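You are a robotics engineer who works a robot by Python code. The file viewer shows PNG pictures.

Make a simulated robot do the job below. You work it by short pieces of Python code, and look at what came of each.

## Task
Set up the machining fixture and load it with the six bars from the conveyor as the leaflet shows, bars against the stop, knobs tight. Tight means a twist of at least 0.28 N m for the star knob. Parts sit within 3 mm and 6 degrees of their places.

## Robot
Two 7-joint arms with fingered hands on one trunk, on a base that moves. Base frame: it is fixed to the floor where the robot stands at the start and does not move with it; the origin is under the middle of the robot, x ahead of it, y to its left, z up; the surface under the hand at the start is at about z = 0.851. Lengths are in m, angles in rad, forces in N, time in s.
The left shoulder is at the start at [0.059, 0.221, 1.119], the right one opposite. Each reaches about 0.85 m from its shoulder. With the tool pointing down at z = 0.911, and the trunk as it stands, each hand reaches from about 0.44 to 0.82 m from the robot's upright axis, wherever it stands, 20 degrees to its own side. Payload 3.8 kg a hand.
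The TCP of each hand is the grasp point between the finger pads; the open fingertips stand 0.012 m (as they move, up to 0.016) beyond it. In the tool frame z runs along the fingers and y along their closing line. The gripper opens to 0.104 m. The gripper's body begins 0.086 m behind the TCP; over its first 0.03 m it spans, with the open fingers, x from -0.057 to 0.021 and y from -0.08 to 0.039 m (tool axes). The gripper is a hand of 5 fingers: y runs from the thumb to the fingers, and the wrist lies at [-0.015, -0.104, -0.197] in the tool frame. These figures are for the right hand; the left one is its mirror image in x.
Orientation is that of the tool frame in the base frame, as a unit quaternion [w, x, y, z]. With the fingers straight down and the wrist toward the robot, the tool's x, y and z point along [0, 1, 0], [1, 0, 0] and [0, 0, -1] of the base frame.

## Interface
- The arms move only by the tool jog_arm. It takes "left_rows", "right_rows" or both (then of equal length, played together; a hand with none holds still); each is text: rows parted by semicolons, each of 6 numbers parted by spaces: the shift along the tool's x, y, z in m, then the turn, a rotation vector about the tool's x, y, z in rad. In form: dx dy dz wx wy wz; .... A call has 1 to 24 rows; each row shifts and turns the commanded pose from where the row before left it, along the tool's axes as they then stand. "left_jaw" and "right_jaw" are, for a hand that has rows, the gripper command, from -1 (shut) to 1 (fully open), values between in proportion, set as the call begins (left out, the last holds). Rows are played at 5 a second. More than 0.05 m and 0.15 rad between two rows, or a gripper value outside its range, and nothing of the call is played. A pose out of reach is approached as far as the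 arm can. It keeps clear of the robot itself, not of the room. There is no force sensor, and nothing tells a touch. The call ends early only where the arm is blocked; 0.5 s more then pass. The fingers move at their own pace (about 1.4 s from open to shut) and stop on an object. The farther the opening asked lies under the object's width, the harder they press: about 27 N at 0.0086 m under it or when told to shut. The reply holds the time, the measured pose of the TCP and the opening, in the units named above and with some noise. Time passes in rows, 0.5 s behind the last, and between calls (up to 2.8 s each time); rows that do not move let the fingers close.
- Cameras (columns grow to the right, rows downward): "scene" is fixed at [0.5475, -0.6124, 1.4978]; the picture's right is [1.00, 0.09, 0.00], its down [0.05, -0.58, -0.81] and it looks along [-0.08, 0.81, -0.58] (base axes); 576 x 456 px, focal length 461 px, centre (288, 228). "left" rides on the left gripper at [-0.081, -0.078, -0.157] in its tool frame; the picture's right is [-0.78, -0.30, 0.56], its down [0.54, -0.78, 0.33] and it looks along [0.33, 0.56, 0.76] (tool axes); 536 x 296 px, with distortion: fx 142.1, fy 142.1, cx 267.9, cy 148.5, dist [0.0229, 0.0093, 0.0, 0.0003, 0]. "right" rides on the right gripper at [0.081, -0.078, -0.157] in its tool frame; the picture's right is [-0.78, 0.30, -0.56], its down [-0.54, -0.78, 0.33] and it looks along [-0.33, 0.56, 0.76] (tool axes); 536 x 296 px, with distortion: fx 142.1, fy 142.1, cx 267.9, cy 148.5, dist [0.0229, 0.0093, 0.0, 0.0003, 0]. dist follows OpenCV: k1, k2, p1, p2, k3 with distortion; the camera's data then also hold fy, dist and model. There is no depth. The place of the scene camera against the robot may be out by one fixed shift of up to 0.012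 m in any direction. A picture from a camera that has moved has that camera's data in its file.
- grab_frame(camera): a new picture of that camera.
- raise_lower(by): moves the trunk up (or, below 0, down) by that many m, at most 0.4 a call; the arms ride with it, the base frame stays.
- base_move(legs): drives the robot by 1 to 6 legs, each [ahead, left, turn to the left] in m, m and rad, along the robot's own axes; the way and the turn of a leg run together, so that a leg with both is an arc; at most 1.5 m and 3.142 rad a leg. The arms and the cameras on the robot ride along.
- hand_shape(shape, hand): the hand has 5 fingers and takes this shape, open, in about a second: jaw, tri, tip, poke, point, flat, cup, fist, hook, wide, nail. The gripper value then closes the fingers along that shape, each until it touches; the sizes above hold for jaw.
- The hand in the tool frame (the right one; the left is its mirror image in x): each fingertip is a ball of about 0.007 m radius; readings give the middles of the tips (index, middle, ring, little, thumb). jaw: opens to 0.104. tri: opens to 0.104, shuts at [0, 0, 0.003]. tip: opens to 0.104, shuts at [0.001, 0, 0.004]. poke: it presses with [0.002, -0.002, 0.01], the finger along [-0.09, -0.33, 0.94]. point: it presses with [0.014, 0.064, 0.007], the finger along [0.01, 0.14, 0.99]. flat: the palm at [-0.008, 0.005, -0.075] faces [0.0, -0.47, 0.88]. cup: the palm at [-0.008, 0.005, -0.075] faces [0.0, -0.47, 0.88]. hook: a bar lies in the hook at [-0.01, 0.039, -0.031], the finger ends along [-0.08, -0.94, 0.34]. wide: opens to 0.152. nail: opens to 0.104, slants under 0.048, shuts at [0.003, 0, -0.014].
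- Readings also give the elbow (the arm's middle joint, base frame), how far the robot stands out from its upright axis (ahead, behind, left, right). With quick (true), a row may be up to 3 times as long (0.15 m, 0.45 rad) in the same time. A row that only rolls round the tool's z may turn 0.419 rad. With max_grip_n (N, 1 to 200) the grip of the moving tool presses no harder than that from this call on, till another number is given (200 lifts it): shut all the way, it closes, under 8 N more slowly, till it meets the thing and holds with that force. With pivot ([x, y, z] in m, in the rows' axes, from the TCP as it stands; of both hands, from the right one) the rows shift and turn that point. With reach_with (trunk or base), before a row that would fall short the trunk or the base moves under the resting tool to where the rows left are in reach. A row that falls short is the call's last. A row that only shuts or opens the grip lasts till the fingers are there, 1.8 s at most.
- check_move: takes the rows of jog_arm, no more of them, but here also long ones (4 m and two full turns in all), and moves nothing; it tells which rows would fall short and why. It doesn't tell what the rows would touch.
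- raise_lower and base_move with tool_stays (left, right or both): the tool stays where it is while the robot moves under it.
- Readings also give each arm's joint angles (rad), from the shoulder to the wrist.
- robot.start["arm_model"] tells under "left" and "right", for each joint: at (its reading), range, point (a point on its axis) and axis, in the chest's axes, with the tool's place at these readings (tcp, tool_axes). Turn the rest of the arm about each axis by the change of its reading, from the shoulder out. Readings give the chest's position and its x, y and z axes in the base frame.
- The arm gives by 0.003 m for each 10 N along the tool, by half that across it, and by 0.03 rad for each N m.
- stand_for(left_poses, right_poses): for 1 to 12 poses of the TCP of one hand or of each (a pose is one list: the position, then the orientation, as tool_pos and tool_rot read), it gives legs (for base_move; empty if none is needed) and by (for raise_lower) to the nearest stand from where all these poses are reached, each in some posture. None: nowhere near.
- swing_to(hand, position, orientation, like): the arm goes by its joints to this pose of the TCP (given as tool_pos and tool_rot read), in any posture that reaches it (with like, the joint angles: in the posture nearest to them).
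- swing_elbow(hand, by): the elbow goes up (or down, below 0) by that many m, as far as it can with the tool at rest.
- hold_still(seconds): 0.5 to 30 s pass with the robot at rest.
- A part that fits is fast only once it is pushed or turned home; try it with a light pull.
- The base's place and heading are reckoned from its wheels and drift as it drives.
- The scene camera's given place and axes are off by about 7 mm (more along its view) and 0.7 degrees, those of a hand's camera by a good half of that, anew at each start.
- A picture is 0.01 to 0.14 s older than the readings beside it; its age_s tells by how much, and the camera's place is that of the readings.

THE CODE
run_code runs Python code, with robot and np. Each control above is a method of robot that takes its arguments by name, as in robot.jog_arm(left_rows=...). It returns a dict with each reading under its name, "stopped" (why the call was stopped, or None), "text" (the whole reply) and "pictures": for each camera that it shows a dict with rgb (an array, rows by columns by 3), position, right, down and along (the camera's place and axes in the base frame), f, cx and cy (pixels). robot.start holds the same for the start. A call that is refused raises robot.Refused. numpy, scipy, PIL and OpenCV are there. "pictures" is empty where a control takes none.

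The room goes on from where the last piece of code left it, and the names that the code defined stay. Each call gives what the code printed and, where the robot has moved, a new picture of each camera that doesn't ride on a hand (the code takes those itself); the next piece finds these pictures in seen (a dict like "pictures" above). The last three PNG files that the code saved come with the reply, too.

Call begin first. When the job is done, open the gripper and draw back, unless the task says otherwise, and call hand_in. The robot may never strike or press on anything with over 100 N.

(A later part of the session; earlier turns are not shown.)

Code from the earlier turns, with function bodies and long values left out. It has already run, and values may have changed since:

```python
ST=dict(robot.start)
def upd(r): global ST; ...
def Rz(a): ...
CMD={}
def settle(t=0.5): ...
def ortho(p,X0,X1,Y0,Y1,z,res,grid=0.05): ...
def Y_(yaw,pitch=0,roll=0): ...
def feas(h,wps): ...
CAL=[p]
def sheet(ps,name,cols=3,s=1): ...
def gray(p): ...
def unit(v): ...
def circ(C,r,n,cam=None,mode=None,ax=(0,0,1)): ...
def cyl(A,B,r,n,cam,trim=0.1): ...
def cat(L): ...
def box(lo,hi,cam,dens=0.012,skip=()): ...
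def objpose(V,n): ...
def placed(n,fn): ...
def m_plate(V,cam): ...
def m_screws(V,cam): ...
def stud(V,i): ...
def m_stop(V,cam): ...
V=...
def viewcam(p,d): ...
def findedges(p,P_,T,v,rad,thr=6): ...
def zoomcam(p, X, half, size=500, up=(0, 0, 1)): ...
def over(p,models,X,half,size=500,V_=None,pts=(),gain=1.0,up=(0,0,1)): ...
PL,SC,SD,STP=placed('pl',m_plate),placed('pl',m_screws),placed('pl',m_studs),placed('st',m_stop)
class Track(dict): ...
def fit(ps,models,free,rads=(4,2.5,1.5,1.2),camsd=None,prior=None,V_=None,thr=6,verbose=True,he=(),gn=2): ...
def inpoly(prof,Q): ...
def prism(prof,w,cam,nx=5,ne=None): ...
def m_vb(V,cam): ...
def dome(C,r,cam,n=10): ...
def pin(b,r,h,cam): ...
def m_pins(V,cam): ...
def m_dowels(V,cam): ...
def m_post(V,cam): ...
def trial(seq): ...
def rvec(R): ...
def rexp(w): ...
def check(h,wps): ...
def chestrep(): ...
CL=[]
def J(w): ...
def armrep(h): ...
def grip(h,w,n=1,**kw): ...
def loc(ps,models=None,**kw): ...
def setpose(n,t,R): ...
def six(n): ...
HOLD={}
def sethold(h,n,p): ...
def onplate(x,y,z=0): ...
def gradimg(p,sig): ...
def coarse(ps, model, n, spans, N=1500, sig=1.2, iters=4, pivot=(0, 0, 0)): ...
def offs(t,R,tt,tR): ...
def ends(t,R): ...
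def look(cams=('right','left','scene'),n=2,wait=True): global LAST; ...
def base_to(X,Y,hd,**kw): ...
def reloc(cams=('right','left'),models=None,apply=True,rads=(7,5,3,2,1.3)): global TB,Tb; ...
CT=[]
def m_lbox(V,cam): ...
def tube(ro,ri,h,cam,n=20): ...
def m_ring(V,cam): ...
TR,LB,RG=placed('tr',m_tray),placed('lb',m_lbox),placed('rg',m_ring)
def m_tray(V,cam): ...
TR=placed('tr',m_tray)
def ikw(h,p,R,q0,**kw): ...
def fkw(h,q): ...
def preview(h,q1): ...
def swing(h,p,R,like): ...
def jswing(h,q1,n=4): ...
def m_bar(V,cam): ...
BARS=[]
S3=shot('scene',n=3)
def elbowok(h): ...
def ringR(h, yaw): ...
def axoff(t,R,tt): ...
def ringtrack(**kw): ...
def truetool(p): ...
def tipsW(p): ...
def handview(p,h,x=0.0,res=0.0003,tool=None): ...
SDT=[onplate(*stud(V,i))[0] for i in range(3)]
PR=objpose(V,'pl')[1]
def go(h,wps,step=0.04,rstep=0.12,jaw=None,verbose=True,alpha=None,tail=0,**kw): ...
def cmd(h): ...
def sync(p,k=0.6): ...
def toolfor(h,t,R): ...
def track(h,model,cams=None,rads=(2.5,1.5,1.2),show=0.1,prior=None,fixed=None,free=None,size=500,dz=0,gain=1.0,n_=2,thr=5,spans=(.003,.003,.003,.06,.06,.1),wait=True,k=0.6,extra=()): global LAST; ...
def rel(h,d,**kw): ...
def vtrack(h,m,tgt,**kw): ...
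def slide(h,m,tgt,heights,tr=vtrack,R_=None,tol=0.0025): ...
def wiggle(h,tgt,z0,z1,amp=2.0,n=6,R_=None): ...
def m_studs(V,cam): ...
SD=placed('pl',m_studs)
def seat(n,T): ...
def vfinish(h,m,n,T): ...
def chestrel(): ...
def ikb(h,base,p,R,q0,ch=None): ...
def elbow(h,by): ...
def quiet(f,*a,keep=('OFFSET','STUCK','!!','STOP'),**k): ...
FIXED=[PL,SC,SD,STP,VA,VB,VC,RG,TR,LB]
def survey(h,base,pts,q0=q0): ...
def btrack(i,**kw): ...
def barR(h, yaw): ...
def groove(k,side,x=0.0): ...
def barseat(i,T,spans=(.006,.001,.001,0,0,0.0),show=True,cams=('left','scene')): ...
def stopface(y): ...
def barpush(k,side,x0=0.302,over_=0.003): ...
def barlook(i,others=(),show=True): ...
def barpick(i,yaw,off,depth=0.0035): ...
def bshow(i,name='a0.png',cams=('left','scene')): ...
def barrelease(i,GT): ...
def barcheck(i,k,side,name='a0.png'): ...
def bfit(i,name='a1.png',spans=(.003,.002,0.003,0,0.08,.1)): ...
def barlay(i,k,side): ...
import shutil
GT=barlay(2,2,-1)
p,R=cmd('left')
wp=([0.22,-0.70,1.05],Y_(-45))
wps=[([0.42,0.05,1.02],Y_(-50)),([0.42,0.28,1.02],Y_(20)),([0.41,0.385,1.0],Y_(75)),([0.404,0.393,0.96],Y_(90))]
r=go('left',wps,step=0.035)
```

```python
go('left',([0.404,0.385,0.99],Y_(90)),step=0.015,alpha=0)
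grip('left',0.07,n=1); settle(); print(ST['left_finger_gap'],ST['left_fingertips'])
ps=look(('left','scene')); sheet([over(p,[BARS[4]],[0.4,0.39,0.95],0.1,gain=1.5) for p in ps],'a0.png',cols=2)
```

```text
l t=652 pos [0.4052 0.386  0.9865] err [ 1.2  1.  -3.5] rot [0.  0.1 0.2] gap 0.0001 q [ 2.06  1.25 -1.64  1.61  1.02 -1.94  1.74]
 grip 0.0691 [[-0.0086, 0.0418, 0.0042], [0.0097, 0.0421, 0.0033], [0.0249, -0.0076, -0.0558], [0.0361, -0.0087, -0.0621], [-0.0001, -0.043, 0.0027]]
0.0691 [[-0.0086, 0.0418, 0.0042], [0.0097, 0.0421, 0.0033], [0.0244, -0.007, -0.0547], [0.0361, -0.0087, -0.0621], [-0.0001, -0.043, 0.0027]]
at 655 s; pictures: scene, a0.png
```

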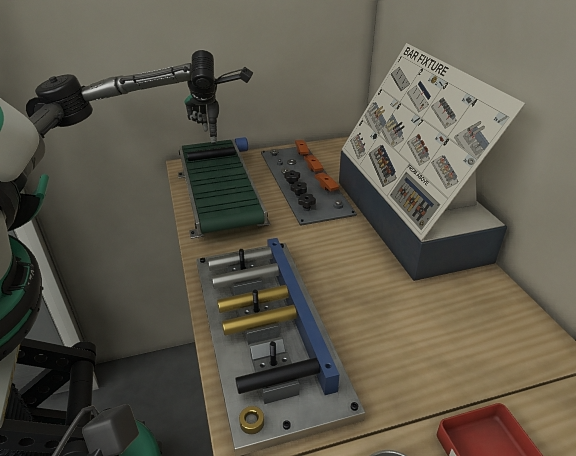

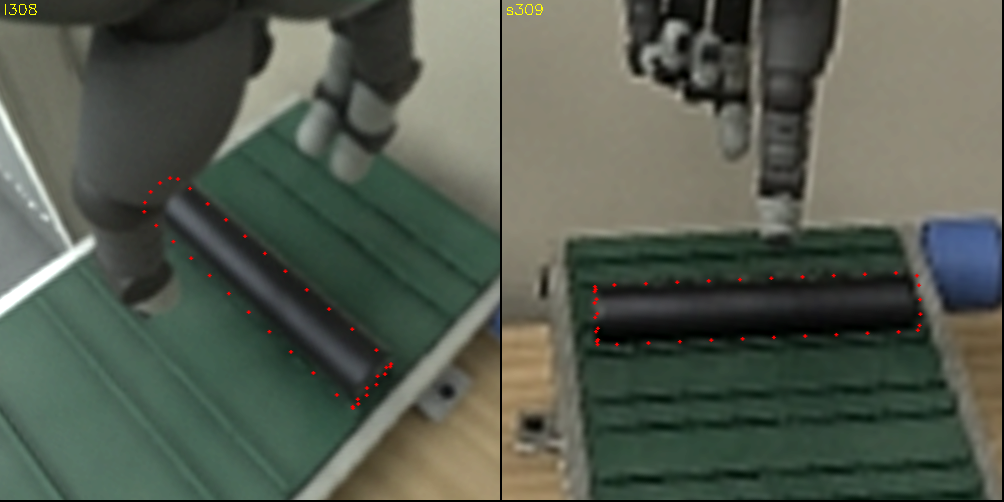

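```python
def opento(h,w):
    for k_ in range(3):
        upd(robot.jog_arm(**{h+'_rows':'0 0 0 0 0 0',h+'_jaw':J(w)}))
        if abs(ST[h+'_finger_gap']-w)<0.004: return
        settle()
        if abs(ST[h+'_finger_gap']-w)<0.004: return
    raise RuntimeError('opening %.4f wanted %.4f'%(ST[h+'_finger_gap'],w))
opento('left',0.036); CMD.pop('left')
go('left',([0.404,0.393,0.955],Y_(90)),step=0.015); barlook(4,(),show=False)
opento('left',0.036)
barpick(4,90,0.003,depth=0.004)
wps=[([0.41,0.34,1.01],Y_(70)),([0.42,0.22,1.02],Y_(10)),([0.41,0.0,1.02],Y_(-55)),([0.37,-0.28,0.99],Y_(-90))]
assert feas('left',wps)
go('left',wps,step=0.03,rstep=0.1); assert ST['left_finger_gap']>0.013
GT=barlay(4,2,1)
```

```text
l t=657 pos [0.4035 0.3938 0.9561] err [-0.5  0.8  1.1] rot [-0.2 -0.2  0. ] gap 0.0369 q [ 2.    1.29 -1.65  1.63  1.   -1.88  1.77]
edges 856 med px 0.15 inl 0.84 | b4.x=401.1(0.4) b4.y=392.4(0.5) b4.rz=-0.1(0.6)
  true-cmd [-2.6 -1.6  1.5] [-0.2 -0.   0.2] gap 0.0369
l t=659 pos [0.4052 0.3933 0.9239] err [1.2 0.9 0.9] rot [-0.1 -0.1  0. ] gap 0.0369 q [ 1.94  1.29 -1.66  1.63  0.99 -1.82  1.81]
 grip 0.0177 [[-0.0084, 0.016, 0.0041], [0.0094, 0.0158, 0.0034], [0.0249, -0.0068, -0.0607], [0.036, -0.0079, -0.0663], [-0.0003, -0.0182, 0.0031]]
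 grip 0.0177 [[-0.0084, 0.016, 0.0041], [0.0094, 0.0158, 0.0034], [0.0256, -0.0069, -0.0649], [0.037, -0.0058, -0.0703], [0.0002, -0.0182, 0.002]]
l t=663 pos [0.4068 0.3924 0.9308] err [ 2.7  0.  -0.2] rot [-0.2 -0.2  0. ] gap 0.0172 q [ 1.95  1.28 -1.65  1.63  1.   -1.83  1.8 ]
GRIP gap 0.0172 0.0178 [[-0.0074, 0.016, 0.0039], [0.0094, 0.0158, 0.0034], [0.025, -0.0054, -0.0655], [0.0374, -0.0052, -0.0698], [0.0002, -0.0182, 0.002]]
l t=665 pos [0.4063 0.3922 0.9881] err [ 2.2 -0.2  2.1] rot [-0.2 -0.2  0. ] gap 0.0178 q [ 2.02  1.26 -1.58  1.59  1.   -1.94  1.71]
l t=674 pos [ 0.3696 -0.2802  0.9876] err [-0.4 -0.2 -2.4] rot [ 0.2 -0.  -0.1] gap 0.0169 q [ 1.93  0.18 -1.47  1.42  1.91 -1.11 -0.36]
l t=675 pos [ 0.3651 -0.2822  0.9547] err [-0.3 -0.7 -1.3] rot [-0.1  0.1  0.2] gap 0.0169 q [ 1.84  0.25 -1.47  1.52  1.86 -0.99 -0.36]
  true-cmd [-0.9  0.6 -0.8] [-0.   0.2 -0.1] gap 0.0169
  hold [ 5.4 -0.4  1.1] [  6.6   1.2 -88.9]
HELD at [ 0.37   -0.2806  0.9541] axis yaw,up [-1.2 -3.5] tool [ 0.3646 -0.2809  0.9552]
l t=676 pos [ 0.3647 -0.2816  0.9208] err [ 1.6 -0.7 -0.2] rot [-0.2 -0.2  0.1] gap 0.0169 q [ 1.81  0.26 -1.53  1.55  1.82 -0.92 -0.34]
  true-cmd [ 1.9 -1.  -0.6] [-0.2 -0.4  0.1] gap 0.0169
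  hold [ 5.4 -0.6  1.1] [  7.2   1.1 -89.1]
HELD at [ 0.3704 -0.2814  0.9193] axis yaw,up [-0.  -3.5] tool [ 0.3651 -0.282   0.9204]
l t=678 pos [ 0.3638 -0.2792  0.906 ] err [0.6 2.  0.5] rot [ 0.5  0.3 -0.2] gap 0.0169 q [ 1.79  0.26 -1.54  1.55  1.81 -0.92 -0.36]
  true-cmd [0.8 1.4 0.5] [ 0.4  0.3 -0.2] gap 0.0169
  hold [ 5.3 -0.7  1.1] [  6.8   0.6 -89.3]
HELD at [ 0.3693 -0.2791  0.9048] axis yaw,up [-0.4 -4.2] tool [ 0.3639 -0.2797  0.906 ]
[[-0.0088, 0.0153, 0.0042], [0.0094, 0.0158, 0.0034], [0.0246, -0.004, -0.0662], [0.0369, -0.0054, -0.0712], [0.0014, -0.0174, 0.0038]] [ 0.3685 -0.2806  0.8943]
at 678 s; pictures: scene, a1.png
```

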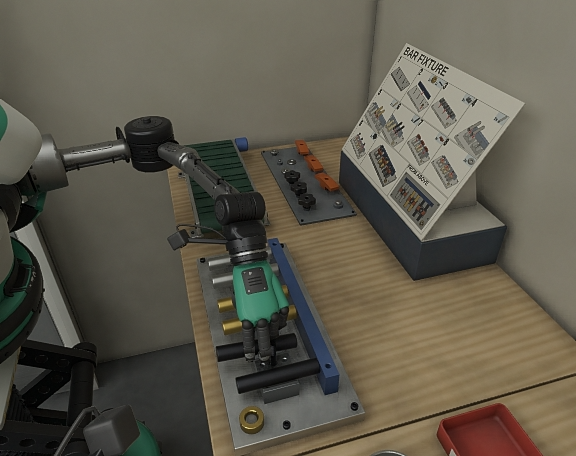

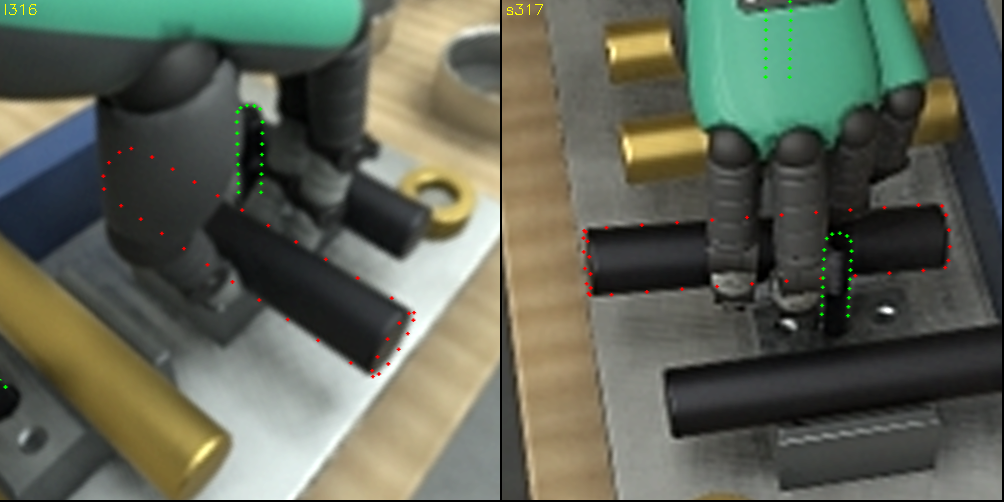

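```python
def barpush(k,side,x0=0.302,over_=0.0045,show=True):
    T=groove(k,side); xe=stopface(T[1])-V['bln']
    A=np.array([x0-0.017-0.008,T[1]+0.010,0.8985]); B=np.array([xe-0.0165+over_,T[1]+0.010,0.8985])
    p,R=cmd('left'); hi=max(p[2],0.96)
    wps=[(np.r_[p[:2],hi],Y_(-90)),(np.r_[A[:2],hi],Y_(-90))]
    assert feas('left',wps+[(A,Y_(-90)),(B,Y_(-90))])
    go('left',wps,step=0.02,jaw=J(0.010)); opento('left',0.010); go('left',(A,Y_(-90)),step=0.02)
    ps=look(('left',)); fit(ps,FIXED,[],rads=(3,1.5),camsd=(0.0015,0.002),thr=4,verbose=False); sync(ps[0],0.8)
    go('left',(B,Y_(-90)),step=0.003,alpha=0); print('PUSH tips',ST['left_fingertips'][1])
    ps=look(('left','scene')); fit(ps,FIXED,[],rads=(3,1.5),camsd=(0.0015,0.002),thr=4,verbose=False); print('PUSH true-cmd',((truetool(ps[0])[0]-B)*1e3).round(1))
    if show: sheet([over(p,[],T,0.1,gain=1.3) for p in ps],'a1.png',cols=2)
    go('left',[(B+[-0.012,0,0],Y_(-90)),(B+[-0.012,0,0.075],Y_(-90))],step=0.015,alpha=0)
rel('left',[0.001,-0.001,-0.001],step=0.002,verbose=False)
quiet(barrelease,4,GT)
quiet(barpush,2,1,x0=0.299,keep=('PUSH','!!','STOP','NOT'))
BK={3:(0,1),0:(0,-1),5:(1,1),1:(1,-1),4:(2,1),2:(2,-1)}
for i,(k_,s_) in BK.items(): setpose('b%d'%i,groove(k_,s_,0.001),PR)
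def gapviews(name='a2.png'):
    ims=[];PS=[]
    for k_ in(2,1,0):
        go('left',([0.53,SDT[k_][1]-0.08,0.985],Y_(-90)),verbose=False)
        p=look(('left',),n=4)[0]; fit([p],FIXED,[],rads=(3,1.5),camsd=(0.0015,0.002),thr=4,verbose=False); sync(p,0.7); q=viewcam(p,p['d']); PS.append(p)
        ims.insert(0,ortho(q,0.30,0.49,SDT[k_][1]-0.06,SDT[k_][1]+0.06,0.9,0.00025,grid=0.05))
    sheet(ims,name); return PS
rel('left',[0,0,0.02]); PS=gapviews()
```

```text
PUSH tips [0.0085, 0.0123, 0.0042]
PUSH true-cmd [-0.6 -0.4 -0.5]
l t=692 pos [ 0.3021 -0.2709  0.9949] err [ 1.  -0.2  1.4] rot [-0.3 -0.3  0. ] gap 0.0107 q [ 2.    0.29 -1.48  1.72  1.88 -1.04 -0.14]
  !! ['left hand out of reach, approached as far as the arm can: row 5 (row 5: joint 2 at its end (1 is at the shoulder); short by 0.004 m and 0.0 rad)']
  true-cmd [ 0.7 -0.  -1.3] [-0.  -0.1  0.1] gap 0.0107
  !! ['left hand out of reach, approached as far as the arm can: row 2 (row 2: joint 2 at its end (1 is at the shoulder); short by 0.036 m and 0.0 rad)']
  true-cmd [-0.2  0.1 -1. ] [0.1 0.2 0.1] gap 0.0107
  true-cmd [ 0.8  0.1 -2.4] [ 0.2 -0.1  0. ] gap 0.0107
at 698 s; pictures: scene, a0.png, a1.png, a2.png
```

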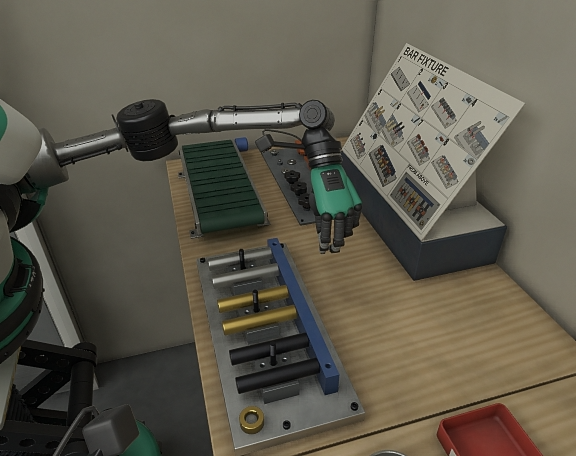

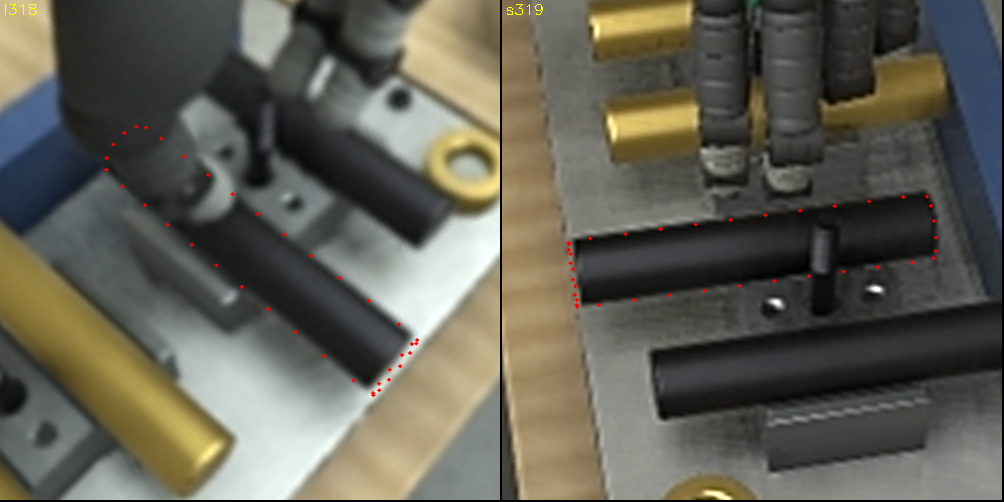

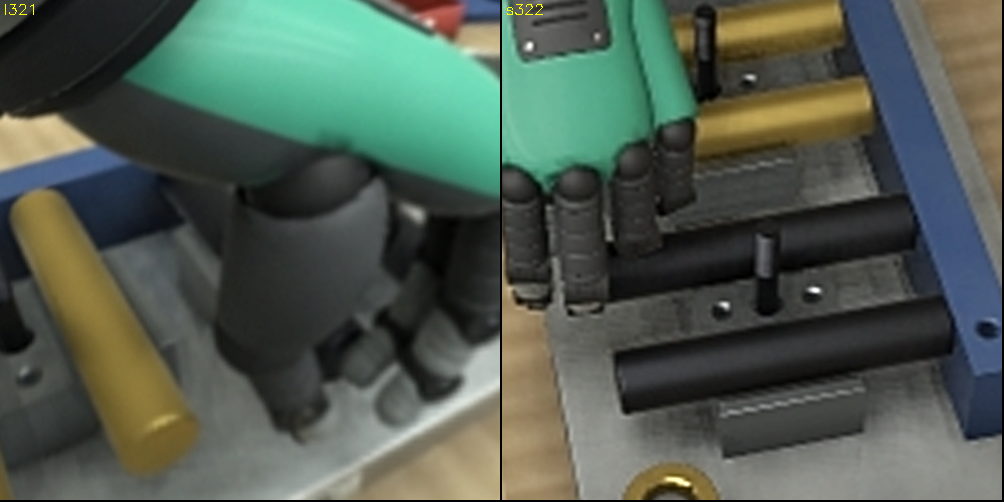

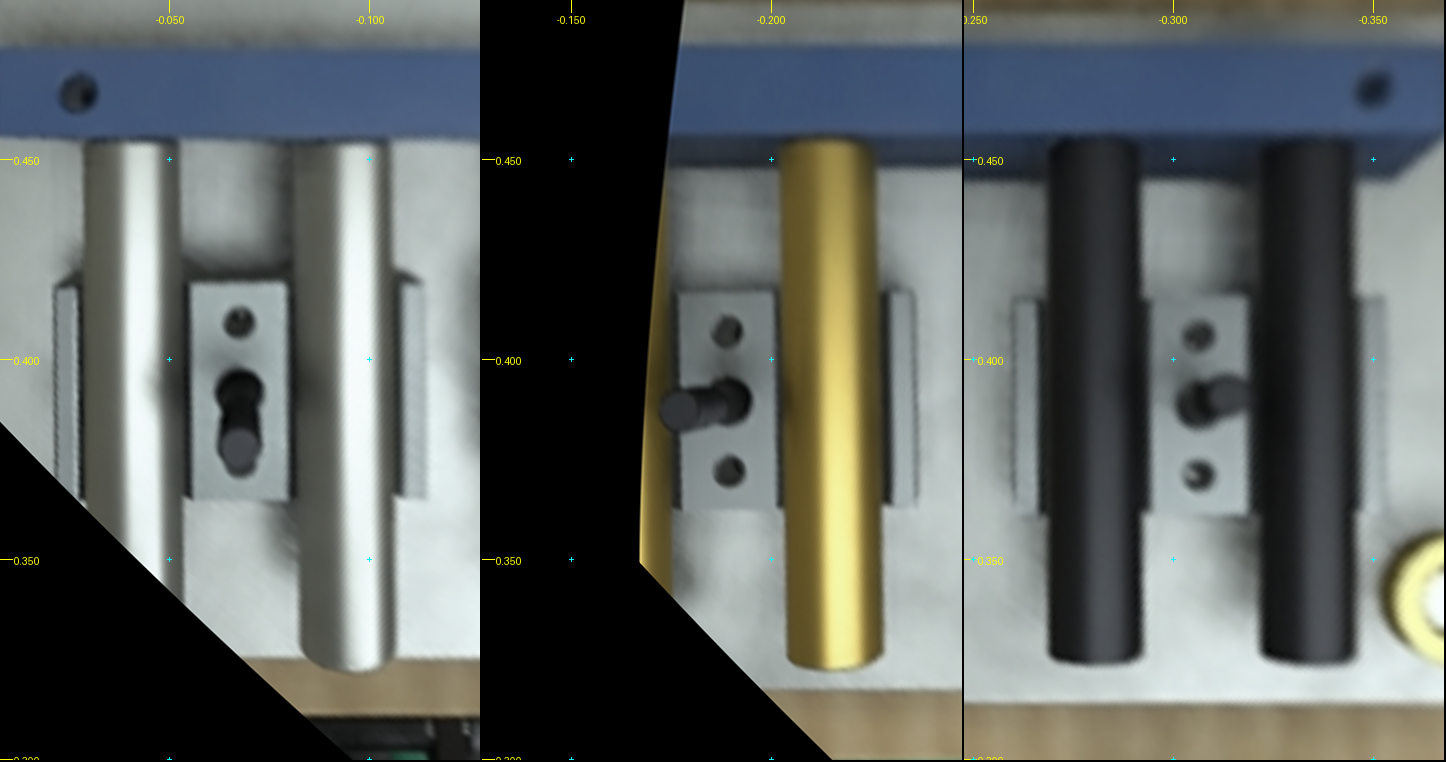

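```python
def m_clamp(V,cam):
    l,yb,hb,he,yt,H=V['cl']/2,V['cyb'],V['chb'],V['che'],V['cyt'],V['cH']
    prof=[(-yb,0),(yb,0),(yb,hb),(l,hb),(l,he),(yt,H),(-yt,H),(-l,he),(-l,hb),(-yb,hb)]
    P_,T,v=prism(prof,V['cw']/2,cam,4,[4,2,4,2,4,4,4,2,4,2])
    return cat([(P_,T,v),circ((0,0,H),V['chr'],12)])
V.update(cl=0.086,cyb=0.014,chb=0.009,che=0.018,cyt=0.014,cH=0.022,cw=0.026,chr=0.0056)
for n,(x,y,a) in dict(c0=(0.681,0.238,10),c1=(0.681,0.351,2.5),c2=(0.681,0.463,-5)).items(): V.update({n+'.x':x,n+'.y':y,n+'.z':0.856,n+'.rz':-np.radians(a)*-1})
CLP=[placed('c%d'%i,m_clamp) for i in range(3)]
S5=look(('scene',),n=4)[0]
ps=CT+[CL[4],CL[5],CL[6],CAL[0],CAL[5],CAL[7],S3,S5]
for i in range(3): print(coarse(CT,CLP[i],'c%d'%i,(.004,.004,.005,0,0,.2),N=400))
fit(ps,CLP,['c%d'%i+k for i in range(3) for k in('.x','.y','.z','.rz')]+'cl cyb chb che cyt cH cw chr'.split(),rads=(2.5,2,1.5,1.2),thr=3)
sheet([over(p,CLP,objpose(V,'c%d'%i)[0]+[0,0,0.012],0.055,size=400,gain=1.5) for p,i in[(CT[2],0),(CT[3],1),(CT[3],2),(CT[4],0),(CAL[7],0),(CAL[5],1),(S5,0),(CL[4],0)]],'a0.png',cols=4)
```

```text
(array([0.0009, 0.0017, 0.0023, 0.    , 0.    , 0.0087]), np.float64(0.613122871731747))
(array([0.0016, 0.0007, 0.0015, 0.    , 0.    , 0.0032]), np.float64(0.5838751529041258))
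(array([ 0.003 ,  0.0007, -0.0017,  0.    ,  0.    , -0.0102]), np.float64(0.5534933524846763))
edges 1644 med px 0.12 inl 0.88 | c0.x=681.7(0.1) c0.y=239.6(0.1) c0.z=858.5(0.3) c0.rz=10.9(0.2) c1.x=682.5(0.1) c1.y=351.2(0.1) c1.z=858.2(0.3) c1.rz=3.0(0.2) c2.x=683.3(0.2) c2.y=461.5(0.4) c2.z=857.4(0.4) c2.rz=-5.6(0.3) cl=84.0(0.1) cyb=12.7(0.2) chb=10.4(0.3) che=17.7(0.3) cyt=12.4(0.4) cH=22.5(0.3) cw=26.3(0.1) chr=5.3(0.1)
at 698 s; pictures: scene, a0.png
```

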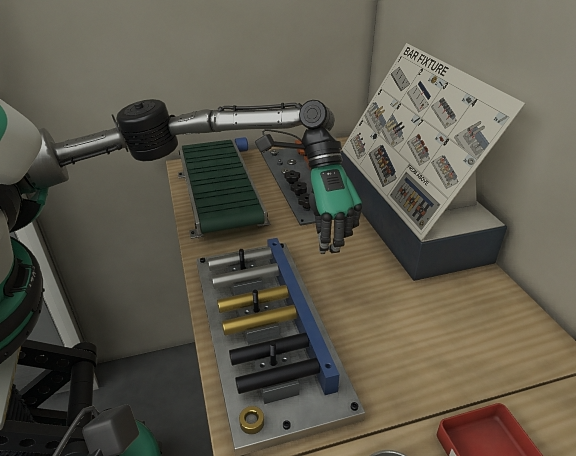

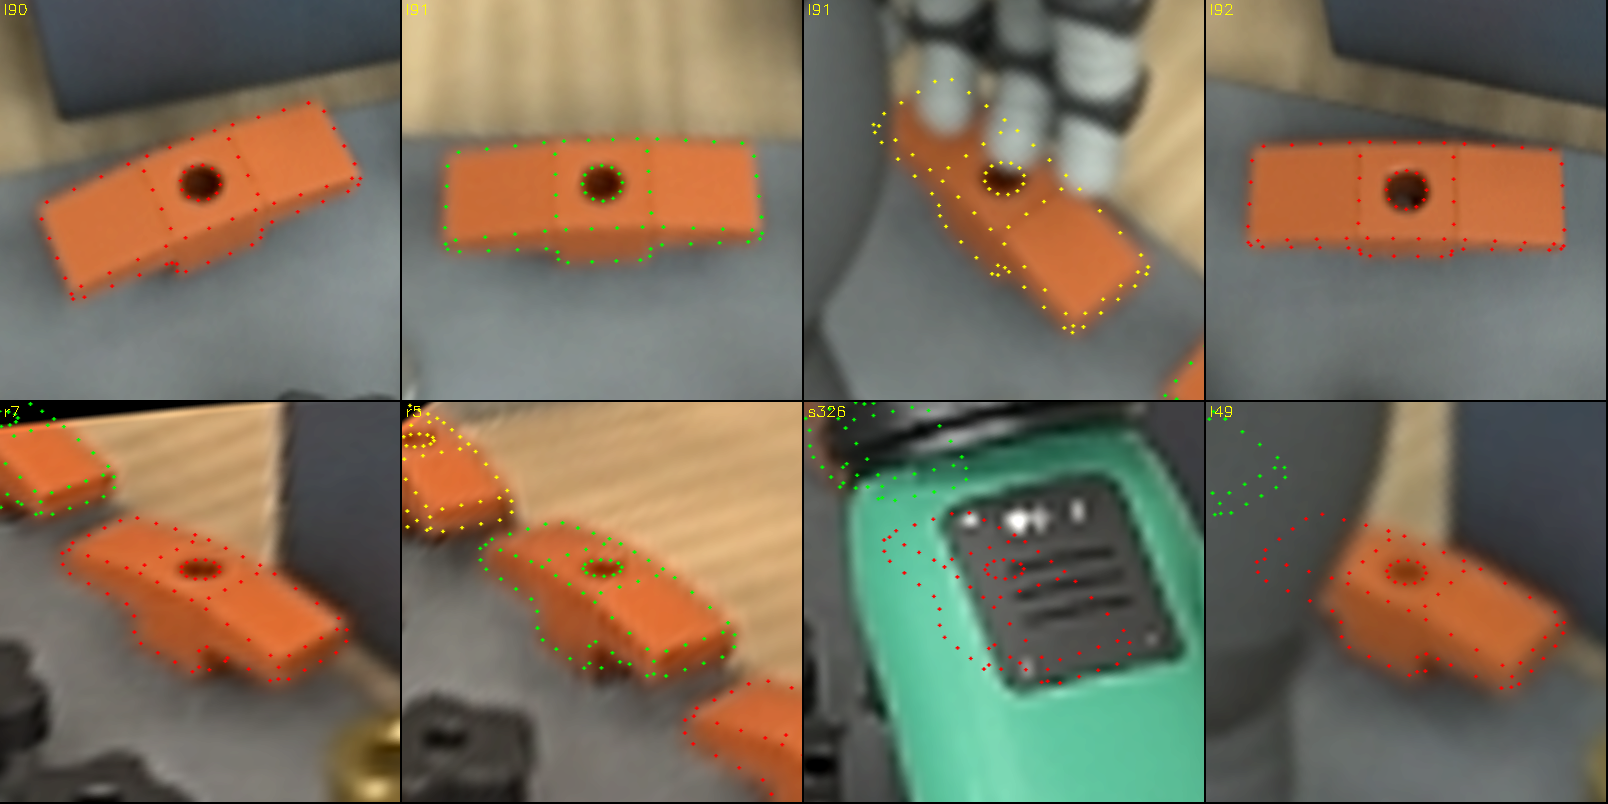

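```python
def starpts(V,n=30):
    a=np.arange(n)*2*np.pi/n+0.05; r=V['kr']+V['ka']*np.cos(5*a)+V['kb']*np.cos(10*a); dr=-5*V['ka']*np.sin(5*a)-10*V['kb']*np.sin(10*a)
    c,s_=np.cos(a),np.sin(a); P_=np.c_[r*c,r*s_,0*a]; T=np.c_[dr*c-r*s_,dr*s_+r*c,0*a]; return P_,T/np.linalg.norm(T,axis=1)[:,None]
def m_knob(V,cam):
    # origin at the underside of the hub
    P_,T=starpts(V); N=np.c_[T[:,1],-T[:,0],0*T[:,0]]; top=P_+[0,0,V['kH']]; bot=P_+[0,0,V['kH']-V['kt']]
    d=cam-bot; d/=np.linalg.norm(d,axis=1)[:,None]; f=(d*N).sum(1)
    L=[(top,T,f<0.0 if cam[2]>V['kH'] else f>0),(bot,T,f>0.1),circ((0,0,V['kH']),V['khr'],10)]
    Ph,Th,vh=cat([cyl((0,0,0),(0,0,V['kH']-V['kt']),V['kur'],3,cam,trim=0.2),circ((0,0,0),V['kur'],14,cam,'front')])
    d=cam-Ph; zz=V['kH']-V['kt']; hit=Ph+d*((zz-Ph[:,2])/d[:,2])[:,None]
    L.append((Ph,Th,vh&((np.hypot(hit[:,0],hit[:,1])>V['kr']+V['ka'])|(cam[2]<zz))))
    return cat(L)
def m_wash(V,cam):
    return cat([circ((0,0,V['wh']),V['wo'],20,cam,'back'),circ((0,0,0),V['wo'],20,cam,'front'),circ((0,0,V['wh']),V['wi'],10)])
V.update(kr=0.0208,ka=0.0022,kb=0.0,kH=0.026,kt=0.012,khr=0.0055,kur=0.010,wo=0.013,wi=0.0055,wh=0.004)
for n,(x,y,a) in dict(k0=(0.600,0.160,36),k1=(0.600,0.224,-55),k2=(0.600,0.288,0)).items(): V.update({n+'.x':x,n+'.y':y,n+'.z':0.855,n+'.rz':np.radians(a)})
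for n,(x,y,z) in dict(w0=(0.599,0.352,0.855),w1=(0.636,0.412,0.849),w2=(0.599,0.478,0.855)).items(): V.update({n+'.x':x,n+'.y':y,n+'.z':z})
KN=[placed('k%d'%i,m_knob) for i in range(3)]; WS=[placed('w%d'%i,m_wash) for i in range(3)]
ps=CT+[CL[5],CL[6],CAL[0],CAL[5],CAL[7],S3]
for i in range(3): print(coarse(CT[1:4],KN[i],'k%d'%i,(.004,.004,.004,0,0,.63),N=600,sig=0.9)[0],coarse(CT,WS[i],'w%d'%i,(.005,.005,.002,0,0,0),N=400,sig=0.9)[0])
fit(ps,KN,['k%d'%i+k for i in range(3) for k in('.x','.y','.z','.rz')]+'kr ka kb kH kt khr kur'.split(),rads=(2,1.5,1.2),thr=2.5)
fit(ps,WS,['w%d'%i+k for i in range(3) for k in('.x','.y','.z')]+'wo wi wh'.split(),rads=(2,1.5,1.2),thr=2.5,prior={'wh':0.001})
sheet([over(p,KN+WS,objpose(V,n)[0]+[0,0,0.015*(n[0]=='k')],0.04,size=400,gain=2) for p,n in[(CT[2],'k1'),(CT[3],'k2'),(CAL[0],'k0'),(CAL[7],'k1'),(CT[3],'w0'),(CT[3],'w1'),(CT[1],'w2'),(S3,'w1')]],'a0.png',cols=4)
```

```text
[0.     0.0014 0.0004 0.     0.     0.0915] [ 0.0016  0.0017 -0.001   0.      0.      0.    ]
[ 0.0006  0.0007 -0.0014  0.      0.      0.0482] [-0.0009  0.0016 -0.0007  0.      0.      0.    ]
[ 0.0008  0.0014 -0.001   0.      0.     -0.0111] [0.0006 0.0047 0.002  0.     0.     0.    ]
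edges 1035 med px 0.13 inl 0.89 | k0.x=600.2(0.1) k0.y=161.5(0.1) k0.z=856.9(0.7) k0.rz=40.1(0.3) k1.x=600.2(0.1) k1.y=225.3(0.1) k1.z=857.1(0.7) k1.rz=-52.0(0.4) k2.x=600.5(0.1) k2.y=289.3(0.1) k2.z=857.0(0.7) k2.rz=-0.2(0.5) kr=20.0(0.0) ka=2.6(0.0) kb=0.0(0.0) kH=24.8(0.7) kt=12.0(0.2) khr=5.2(0.0) kur=10.7(0.7)
edges 379 med px 0.19 inl 0.75 | w0.x=601.1(0.1) w0.y=354.1(0.2) w0.z=855.3(0.4) w1.x=636.6(0.2) w1.y=415.0(0.3) w1.z=848.1(0.4) w2.x=599.7(0.5) w2.y=481.5(1.4) w2.z=858.7(1.1) wo=13.7(0.1) wi=4.7(0.1) wh=2.7(0.3)
at 698 s; pictures: a0.png
```

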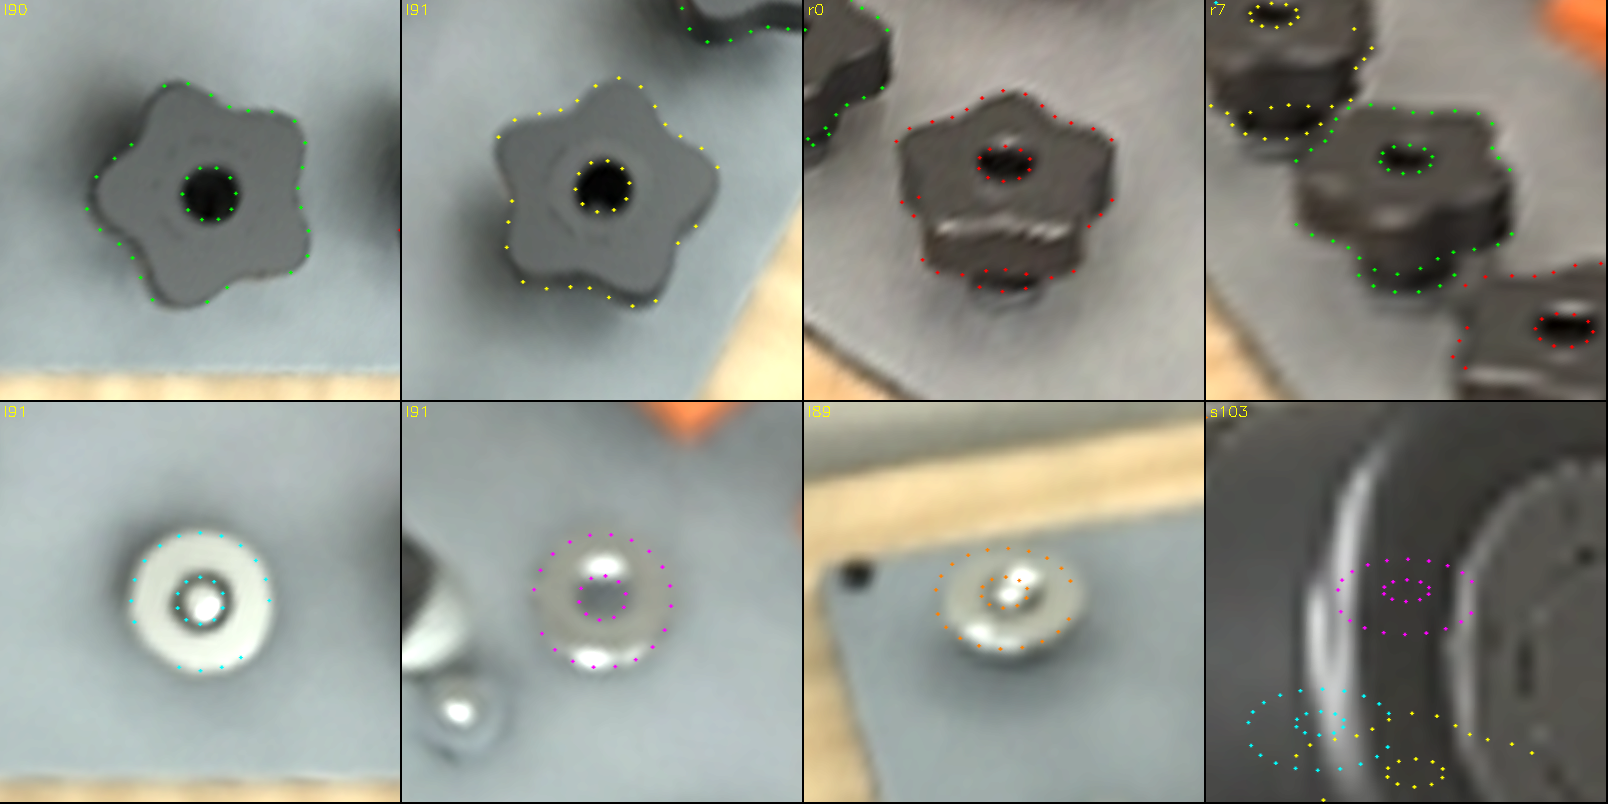

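```python
FP=[PL,SC,SD,STP,RG]+BARS       # landmarks at the plate
FTR=[TR,LB]+KN
FIXED=FP+FTR
go('left',([0.45,0.02,1.03],Y_(-10)),jaw=J(0.038))
base_to(-0.03,-0.07,0); reloc(('left',)); armrep('left'); opento('left',0.038)
def partlook(n,m,others,free=('.x','.y','.rz'),show=0.07,dz=0.02,name='a1.png',gain=1.5,k=0.8,thr=3):
    ps=look(('left','scene'),n=3); fit(ps,others+[m],[n+k_ for k_ in free],rads=(3,2,1.5,1.2),camsd=(0.0015,0.002),thr=thr); sync(ps[0],k)
    if show: sheet([over(p,[m],objpose(V,n)[0]+[0,0,dz],show,pts=tipsW(ps[0]),gain=gain) for p in ps],name,cols=2)
    return objpose(V,n)
c,cR=objpose(V,'c1'); yw=np.degrees(V['c1.rz'])
wps=[([0.60,0.25,1.0],Y_(yw)),(c+[0,0,0.06],Y_(yw))]
assert feas('left',wps+[(c+[0,0,0.017],Y_(yw))])
for wp in wps: go('left',wp,step=0.035); armrep('left')
c,cR=partlook('c1',CLP[1],FTR+[CLP[0],CLP[2]])
```

```text
l t=701 pos [0.4481 0.0184 1.0328] err [-1.9 -1.6  2.8] rot [-0.  -0.2  0.4] gap 0.0377 q [ 2.5   0.86 -1.98  1.9   1.56 -1.13  0.88]
base [-0.0236 -0.0671 -0.4327] t 703.8
edges 257 med px 0.15 inl 0.88 | 
327 left [-0.7  0.4 -0.7] [0.04 0.08 0.11]
reloc [-0.7  0.4  0. ] 0.11
  l elbow [0.212 0.353 1.212] wrist [0.425 0.103 1.23 ]
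l t=706 pos [0.5987 0.2518 0.9994] err [-1.3  1.8 -0.6] rot [-0.1 -0.1  0.3] gap 0.0375 q [ 2.41  1.04 -2.07  1.59  1.51 -1.07  0.63]
  l elbow [0.19  0.389 1.172] wrist [0.492 0.26  1.198]
l t=708 pos [0.6825 0.3515 0.9194] err [0.  0.3 1.2] rot [-0.1 -0.1  0.3] gap 0.0375 q [ 2.08  0.87 -2.01  0.99  1.75 -0.86  0.17]
  l elbow [0.247 0.356 1.132] wrist [0.576 0.36  1.116]
edges 811 med px 0.13 inl 0.91 | c1.x=682.5(0.2) c1.y=350.6(0.2) c1.rz=2.6(0.4)
  true-cmd [-0.4  0.2 -0.2] [-0.  -0.1  0.2] gap 0.0375
at 708 s; pictures: scene, a1.png
```

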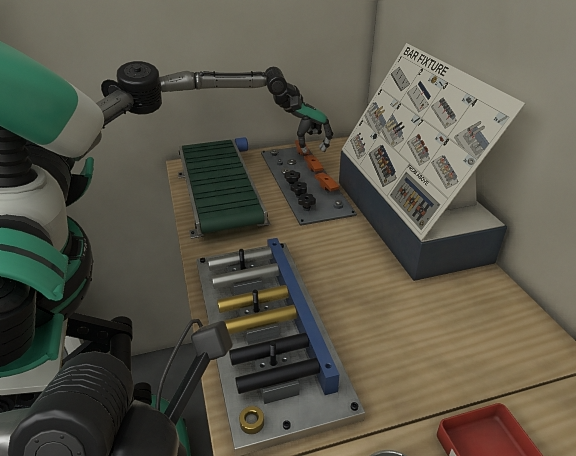

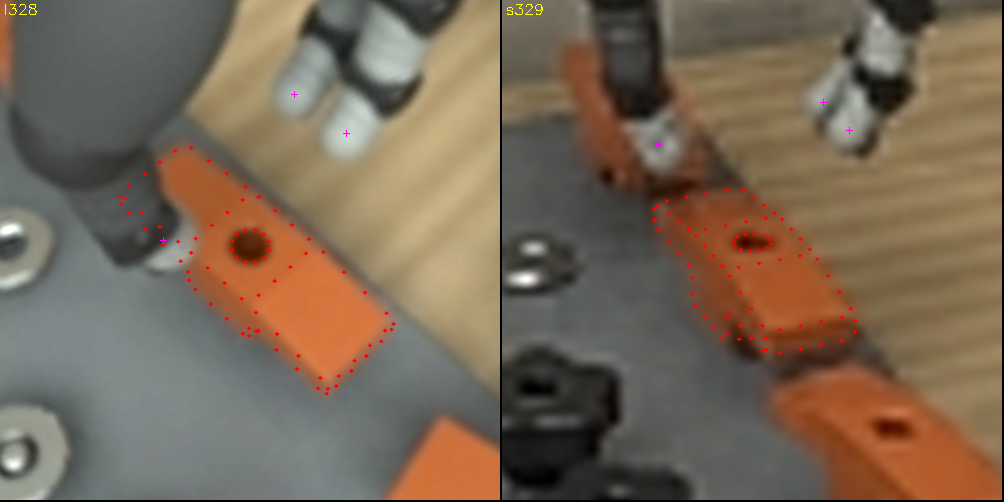

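```python
def ctrack(i,fixed,**kw):
    kw.setdefault('spans',(.002,.002,.003,.1,.1,.08))
    return track('left',CLP[i],fixed=fixed,show=0.07,dz=0.01,gain=1.4,thr=3.5,**kw)
def clamppick(i,Rh,dz=0.018):
    n='c%d'%i; c,cR=objpose(V,n); c[2]=0.858
    opento('left',0.036)
    G=c+[0,0,dz-0.004]-Rh@[0,0,0.004]
    r=go('left',[(G+[0,0,0.02],Rh),(G,Rh)],step=0.01); armrep('left'); assert not r['short']
    grip('left',0.0,max_grip_n=16); grip('left',0.0,n=2)
    t,R=cmd('left'); HOLD['left']=(n,R.T@(c-t),R.T@cR)
    rel('left',[0,0,0.025],step=0.005); print(ST['left_fingertips'])
    return ctrack(i,FTR)
t_,R=clamppick(1,Y_(np.degrees(V['c1.rz'])))
```

```text
l t=710 pos [0.6827 0.3504 0.8772] err [ 0.2 -0.3  1.2] rot [-0.  -0.2 -0.6] gap 0.0367 q [ 2.    0.87 -2.    0.99  1.74 -0.78  0.16]
  l elbow [0.25  0.356 1.115] wrist [0.577 0.361 1.074]
 grip 0.02 [[-0.0094, 0.0162, 0.0046], [0.0084, 0.0173, 0.0036], [0.0246, -0.0071, -0.0563], [0.0364, -0.0086, -0.0629], [-0.0003, -0.0202, 0.0032]]
 grip 0.0183 [[-0.0101, 0.0161, 0.0052], [0.0088, 0.0171, 0.0032], [0.0242, -0.0064, -0.0624], [0.0356, -0.0076, -0.0687], [0.0011, -0.0188, 0.0026]]
l t=714 pos [0.6817 0.3498 0.9027] err [-0.8 -0.8  1.7] rot [-0.  -0.2 -0.6] gap 0.0184 q [ 2.05  0.88 -2.    1.    1.74 -0.83  0.16]
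[[-0.0095, 0.0154, 0.0052], [0.0088, 0.0171, 0.0032], [0.0244, -0.0045, -0.0645], [0.0365, -0.0048, -0.0698], [0.0011, -0.0188, 0.0026]]
edges 572 med px 0.14 inl 0.92 | c1.x=681.4(0.5) c1.y=350.9(0.4) c1.z=883.1(0.4) c1.rx=1.5(0.7) c1.ry=-0.6(1.2) c1.rz=0.2(0.6)
  hold [ 0.8 -0.3 19.2] [-0.5  1.6  2.1]
  true-cmd [-0.7 -0.5  1.2] [-0.1 -0.1 -0.3] gap 0.0184
at 714 s; pictures: scene, a0.png
```

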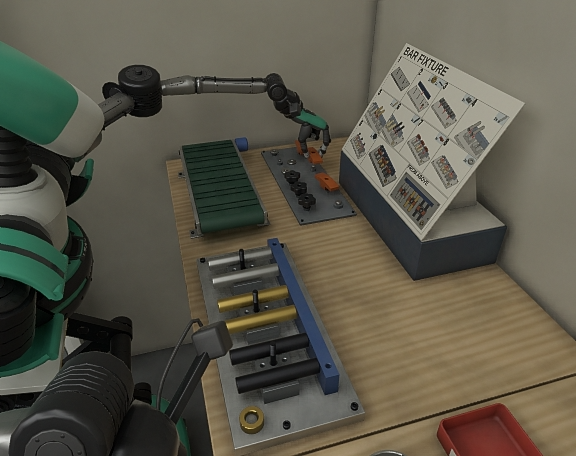

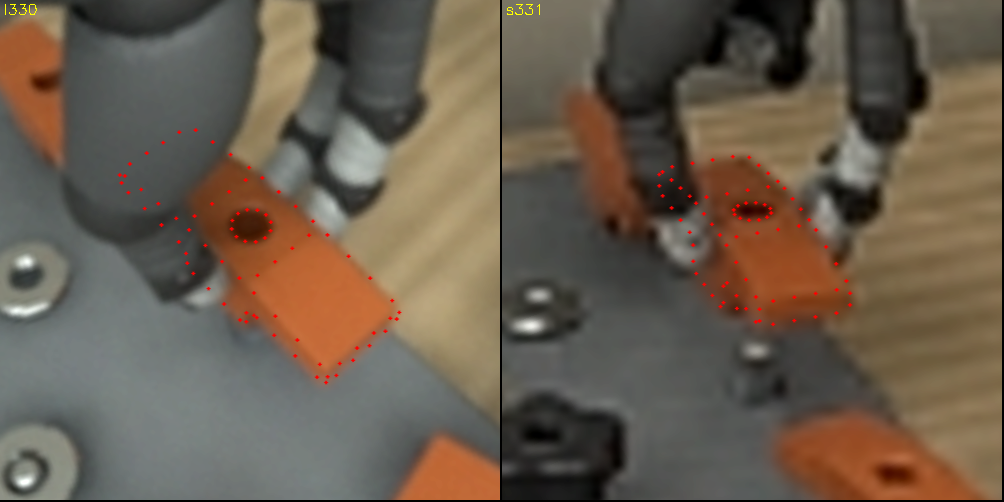

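```python
def toplate():
    r=go('left',[(cmd('left')[0]*[1,1,0]+[-0.02,-0.01,0.98],cmd('left')[1]),([0.50,0.14,1.03],Y_(0))],step=0.035); assert not r['short']
    base_to(-0.10,-0.36,0); reloc(('left',),FIXED); armrep('left')
def totray():
    r=go('left',([0.43,-0.14,1.03],Y_(0)),step=0.035); assert not r['short']
    base_to(-0.03,-0.07,0); reloc(('left',),FIXED); armrep('left')
CT_=[SDT[k_]+[0,0,0.0331] for k_ in range(3)]
def cplace_track(i,k_,**kw):
    t_,R=ctrack(i,FP,extra=[SD],**kw); offs(t_,R,CT_[k_],PR); return t_,R
toplate()
go('left',[toolfor('left',CT_[2]+[0,0,0.085],PR),toolfor('left',CT_[2]+[0,0,0.06],PR)],step=0.03); armrep('left')
t_,R=cplace_track(1,2,spans=(.003,.003,.004,.12,.12,.1))
go('left',toolfor('left',CT_[2]+[0,0,0.049],PR),step=0.005); t_,R=cplace_track(1,2)
```

```text
l t=717 pos [0.5016 0.1403 1.0284] err [ 1.6  0.3 -1.6] rot [0.4 0.2 0.1] gap 0.0167 q [ 2.55  1.06 -2.01  2.02  1.47 -1.25  0.96]
base [-0.1034 -0.3618 -0.0349] t 721.1
edges 402 med px 0.18 inl 0.75 | 
332 left [-2.   0.8 -1. ] [-0.11 -0.01  0.13]
reloc [-2.   0.8  0. ] 0.13
  l elbow [0.094 0.108 1.19 ] wrist [ 0.321 -0.129  1.225]
l t=724 pos [ 0.3888 -0.3053  0.9742] err [-0.7  2.7 -0.9] rot [ 0.2 -0.  -0.1] gap 0.0176 q [ 2.44  0.63 -1.96  2.08  1.39 -1.23  1.52]
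  l elbow [0.173 0.016 1.231] wrist [ 0.286 -0.288  1.173]
edges 871 med px 0.20 inl 0.76 | c1.x=387.4(0.3) c1.y=-305.2(0.4) c1.z=957.1(0.4) c1.rx=0.0(0.5) c1.ry=1.3(0.8) c1.rz=-0.3(0.2)
  hold [ 0.5 -1.3 18. ] [0.8 1.6 2.1]
  true-cmd [-0.3  1.6  0.4] [-0.   0.1 -0. ] gap 0.0176
OFFSET mm [-1.5  2.5 61.2] deg [ 0.03  1.34 -0.1 ]
l t=725 pos [ 0.3889 -0.3092  0.9628] err [-1.2 -1.5 -0.2] rot [-0.2  0.3 -0.1] gap 0.0176 q [ 2.42  0.62 -1.97  2.1   1.34 -1.22  1.57]
edges 833 med px 0.18 inl 0.77 | c1.x=387.8(0.2) c1.y=-309.5(0.3) c1.z=945.6(0.4) c1.rx=-0.2(0.5) c1.ry=-0.0(0.7) c1.rz=0.2(0.3)
  hold [ 0.4 -1.3 17.9] [0.3 1.5 1.7]
  true-cmd [-1.  -1.7  0.5] [-0.2  0.4 -0.1] gap 0.0176
OFFSET mm [-1.2 -1.8 49.7] deg [-0.25 -0.02  0.36]
at 726 s; pictures: scene, a0.png
```

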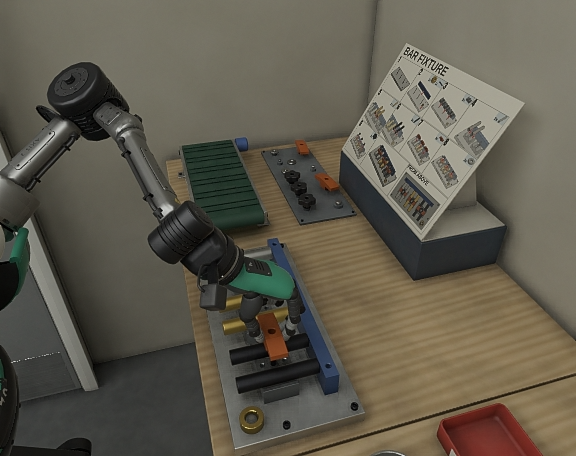

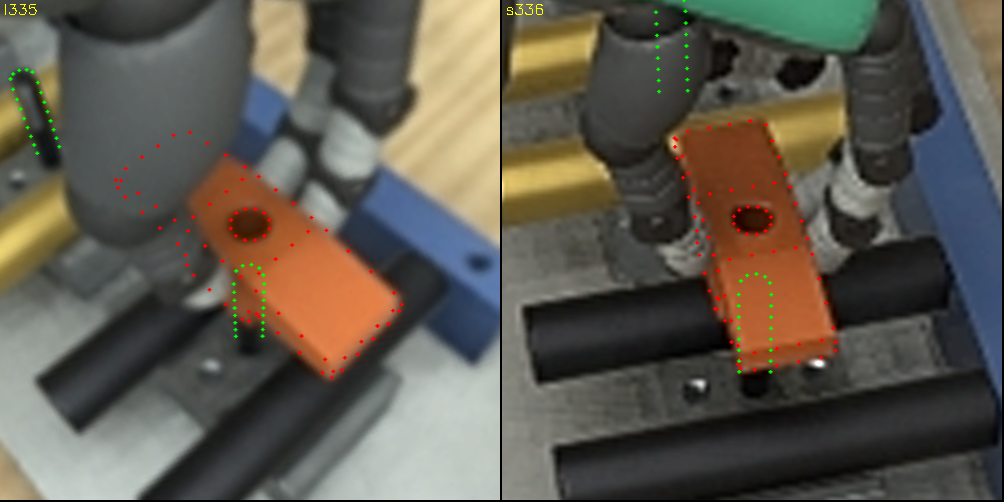

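```python
FP=[PL,SC,SD,STP,RG]; FIXED=FP+FTR
def align(trk,tgt,z,Rf,tol=0.0008,n=5):
    for it in range(n):
        go('left',toolfor('left',tgt+[0,0,z+0.0006*(-1)**it],Rf()),step=0.004,verbose=False,alpha=0); t_,R=trk(k=0.45)
        if np.hypot(*(t_-tgt)[:2])<tol: return True
    return False
def descend(trk,tgt,heights,Rf,tol=0.003):
    for z in heights:
        go('left',toolfor('left',tgt+[0,0,z],Rf()),step=0.002,verbose=False,alpha=0); t_,R=trk(k=0.3,spans=(.002,.002,.006,.15,.15,.06))
        if t_[2]-tgt[2]>max(z,0)+tol or R[2,2]<np.cos(0.1): print('STUCK',z); return False
    return True
trk=lambda **kw: cplace_track(1,2,**kw)
print(quiet(align,trk,CT_[2],0.0485,lambda:PR))
print(quiet(descend,trk,CT_[2],[0.040,0.030,0.012,0.002],lambda:PR))
```

```text
OFFSET mm [-0.  -1.2 48.7] deg [-0.25  0.92  0.54]
OFFSET mm [ 0.6 -0.2 47.7] deg [ 0.28 -0.42 -0.73]
True
OFFSET mm [-0.4 -0.3 40.5] deg [ 0.02 -0.43  0.42]
OFFSET mm [-0.5 -0.7 30. ] deg [-0.98  0.09 -2.87]
OFFSET mm [ 0.3  0.3 11.4] deg [-0.29  0.1   0.65]
OFFSET mm [ 1.6 -0.5  1.8] deg [-0.89 -1.03  0.84]
True
at 736 s; pictures: scene, a0.png
```

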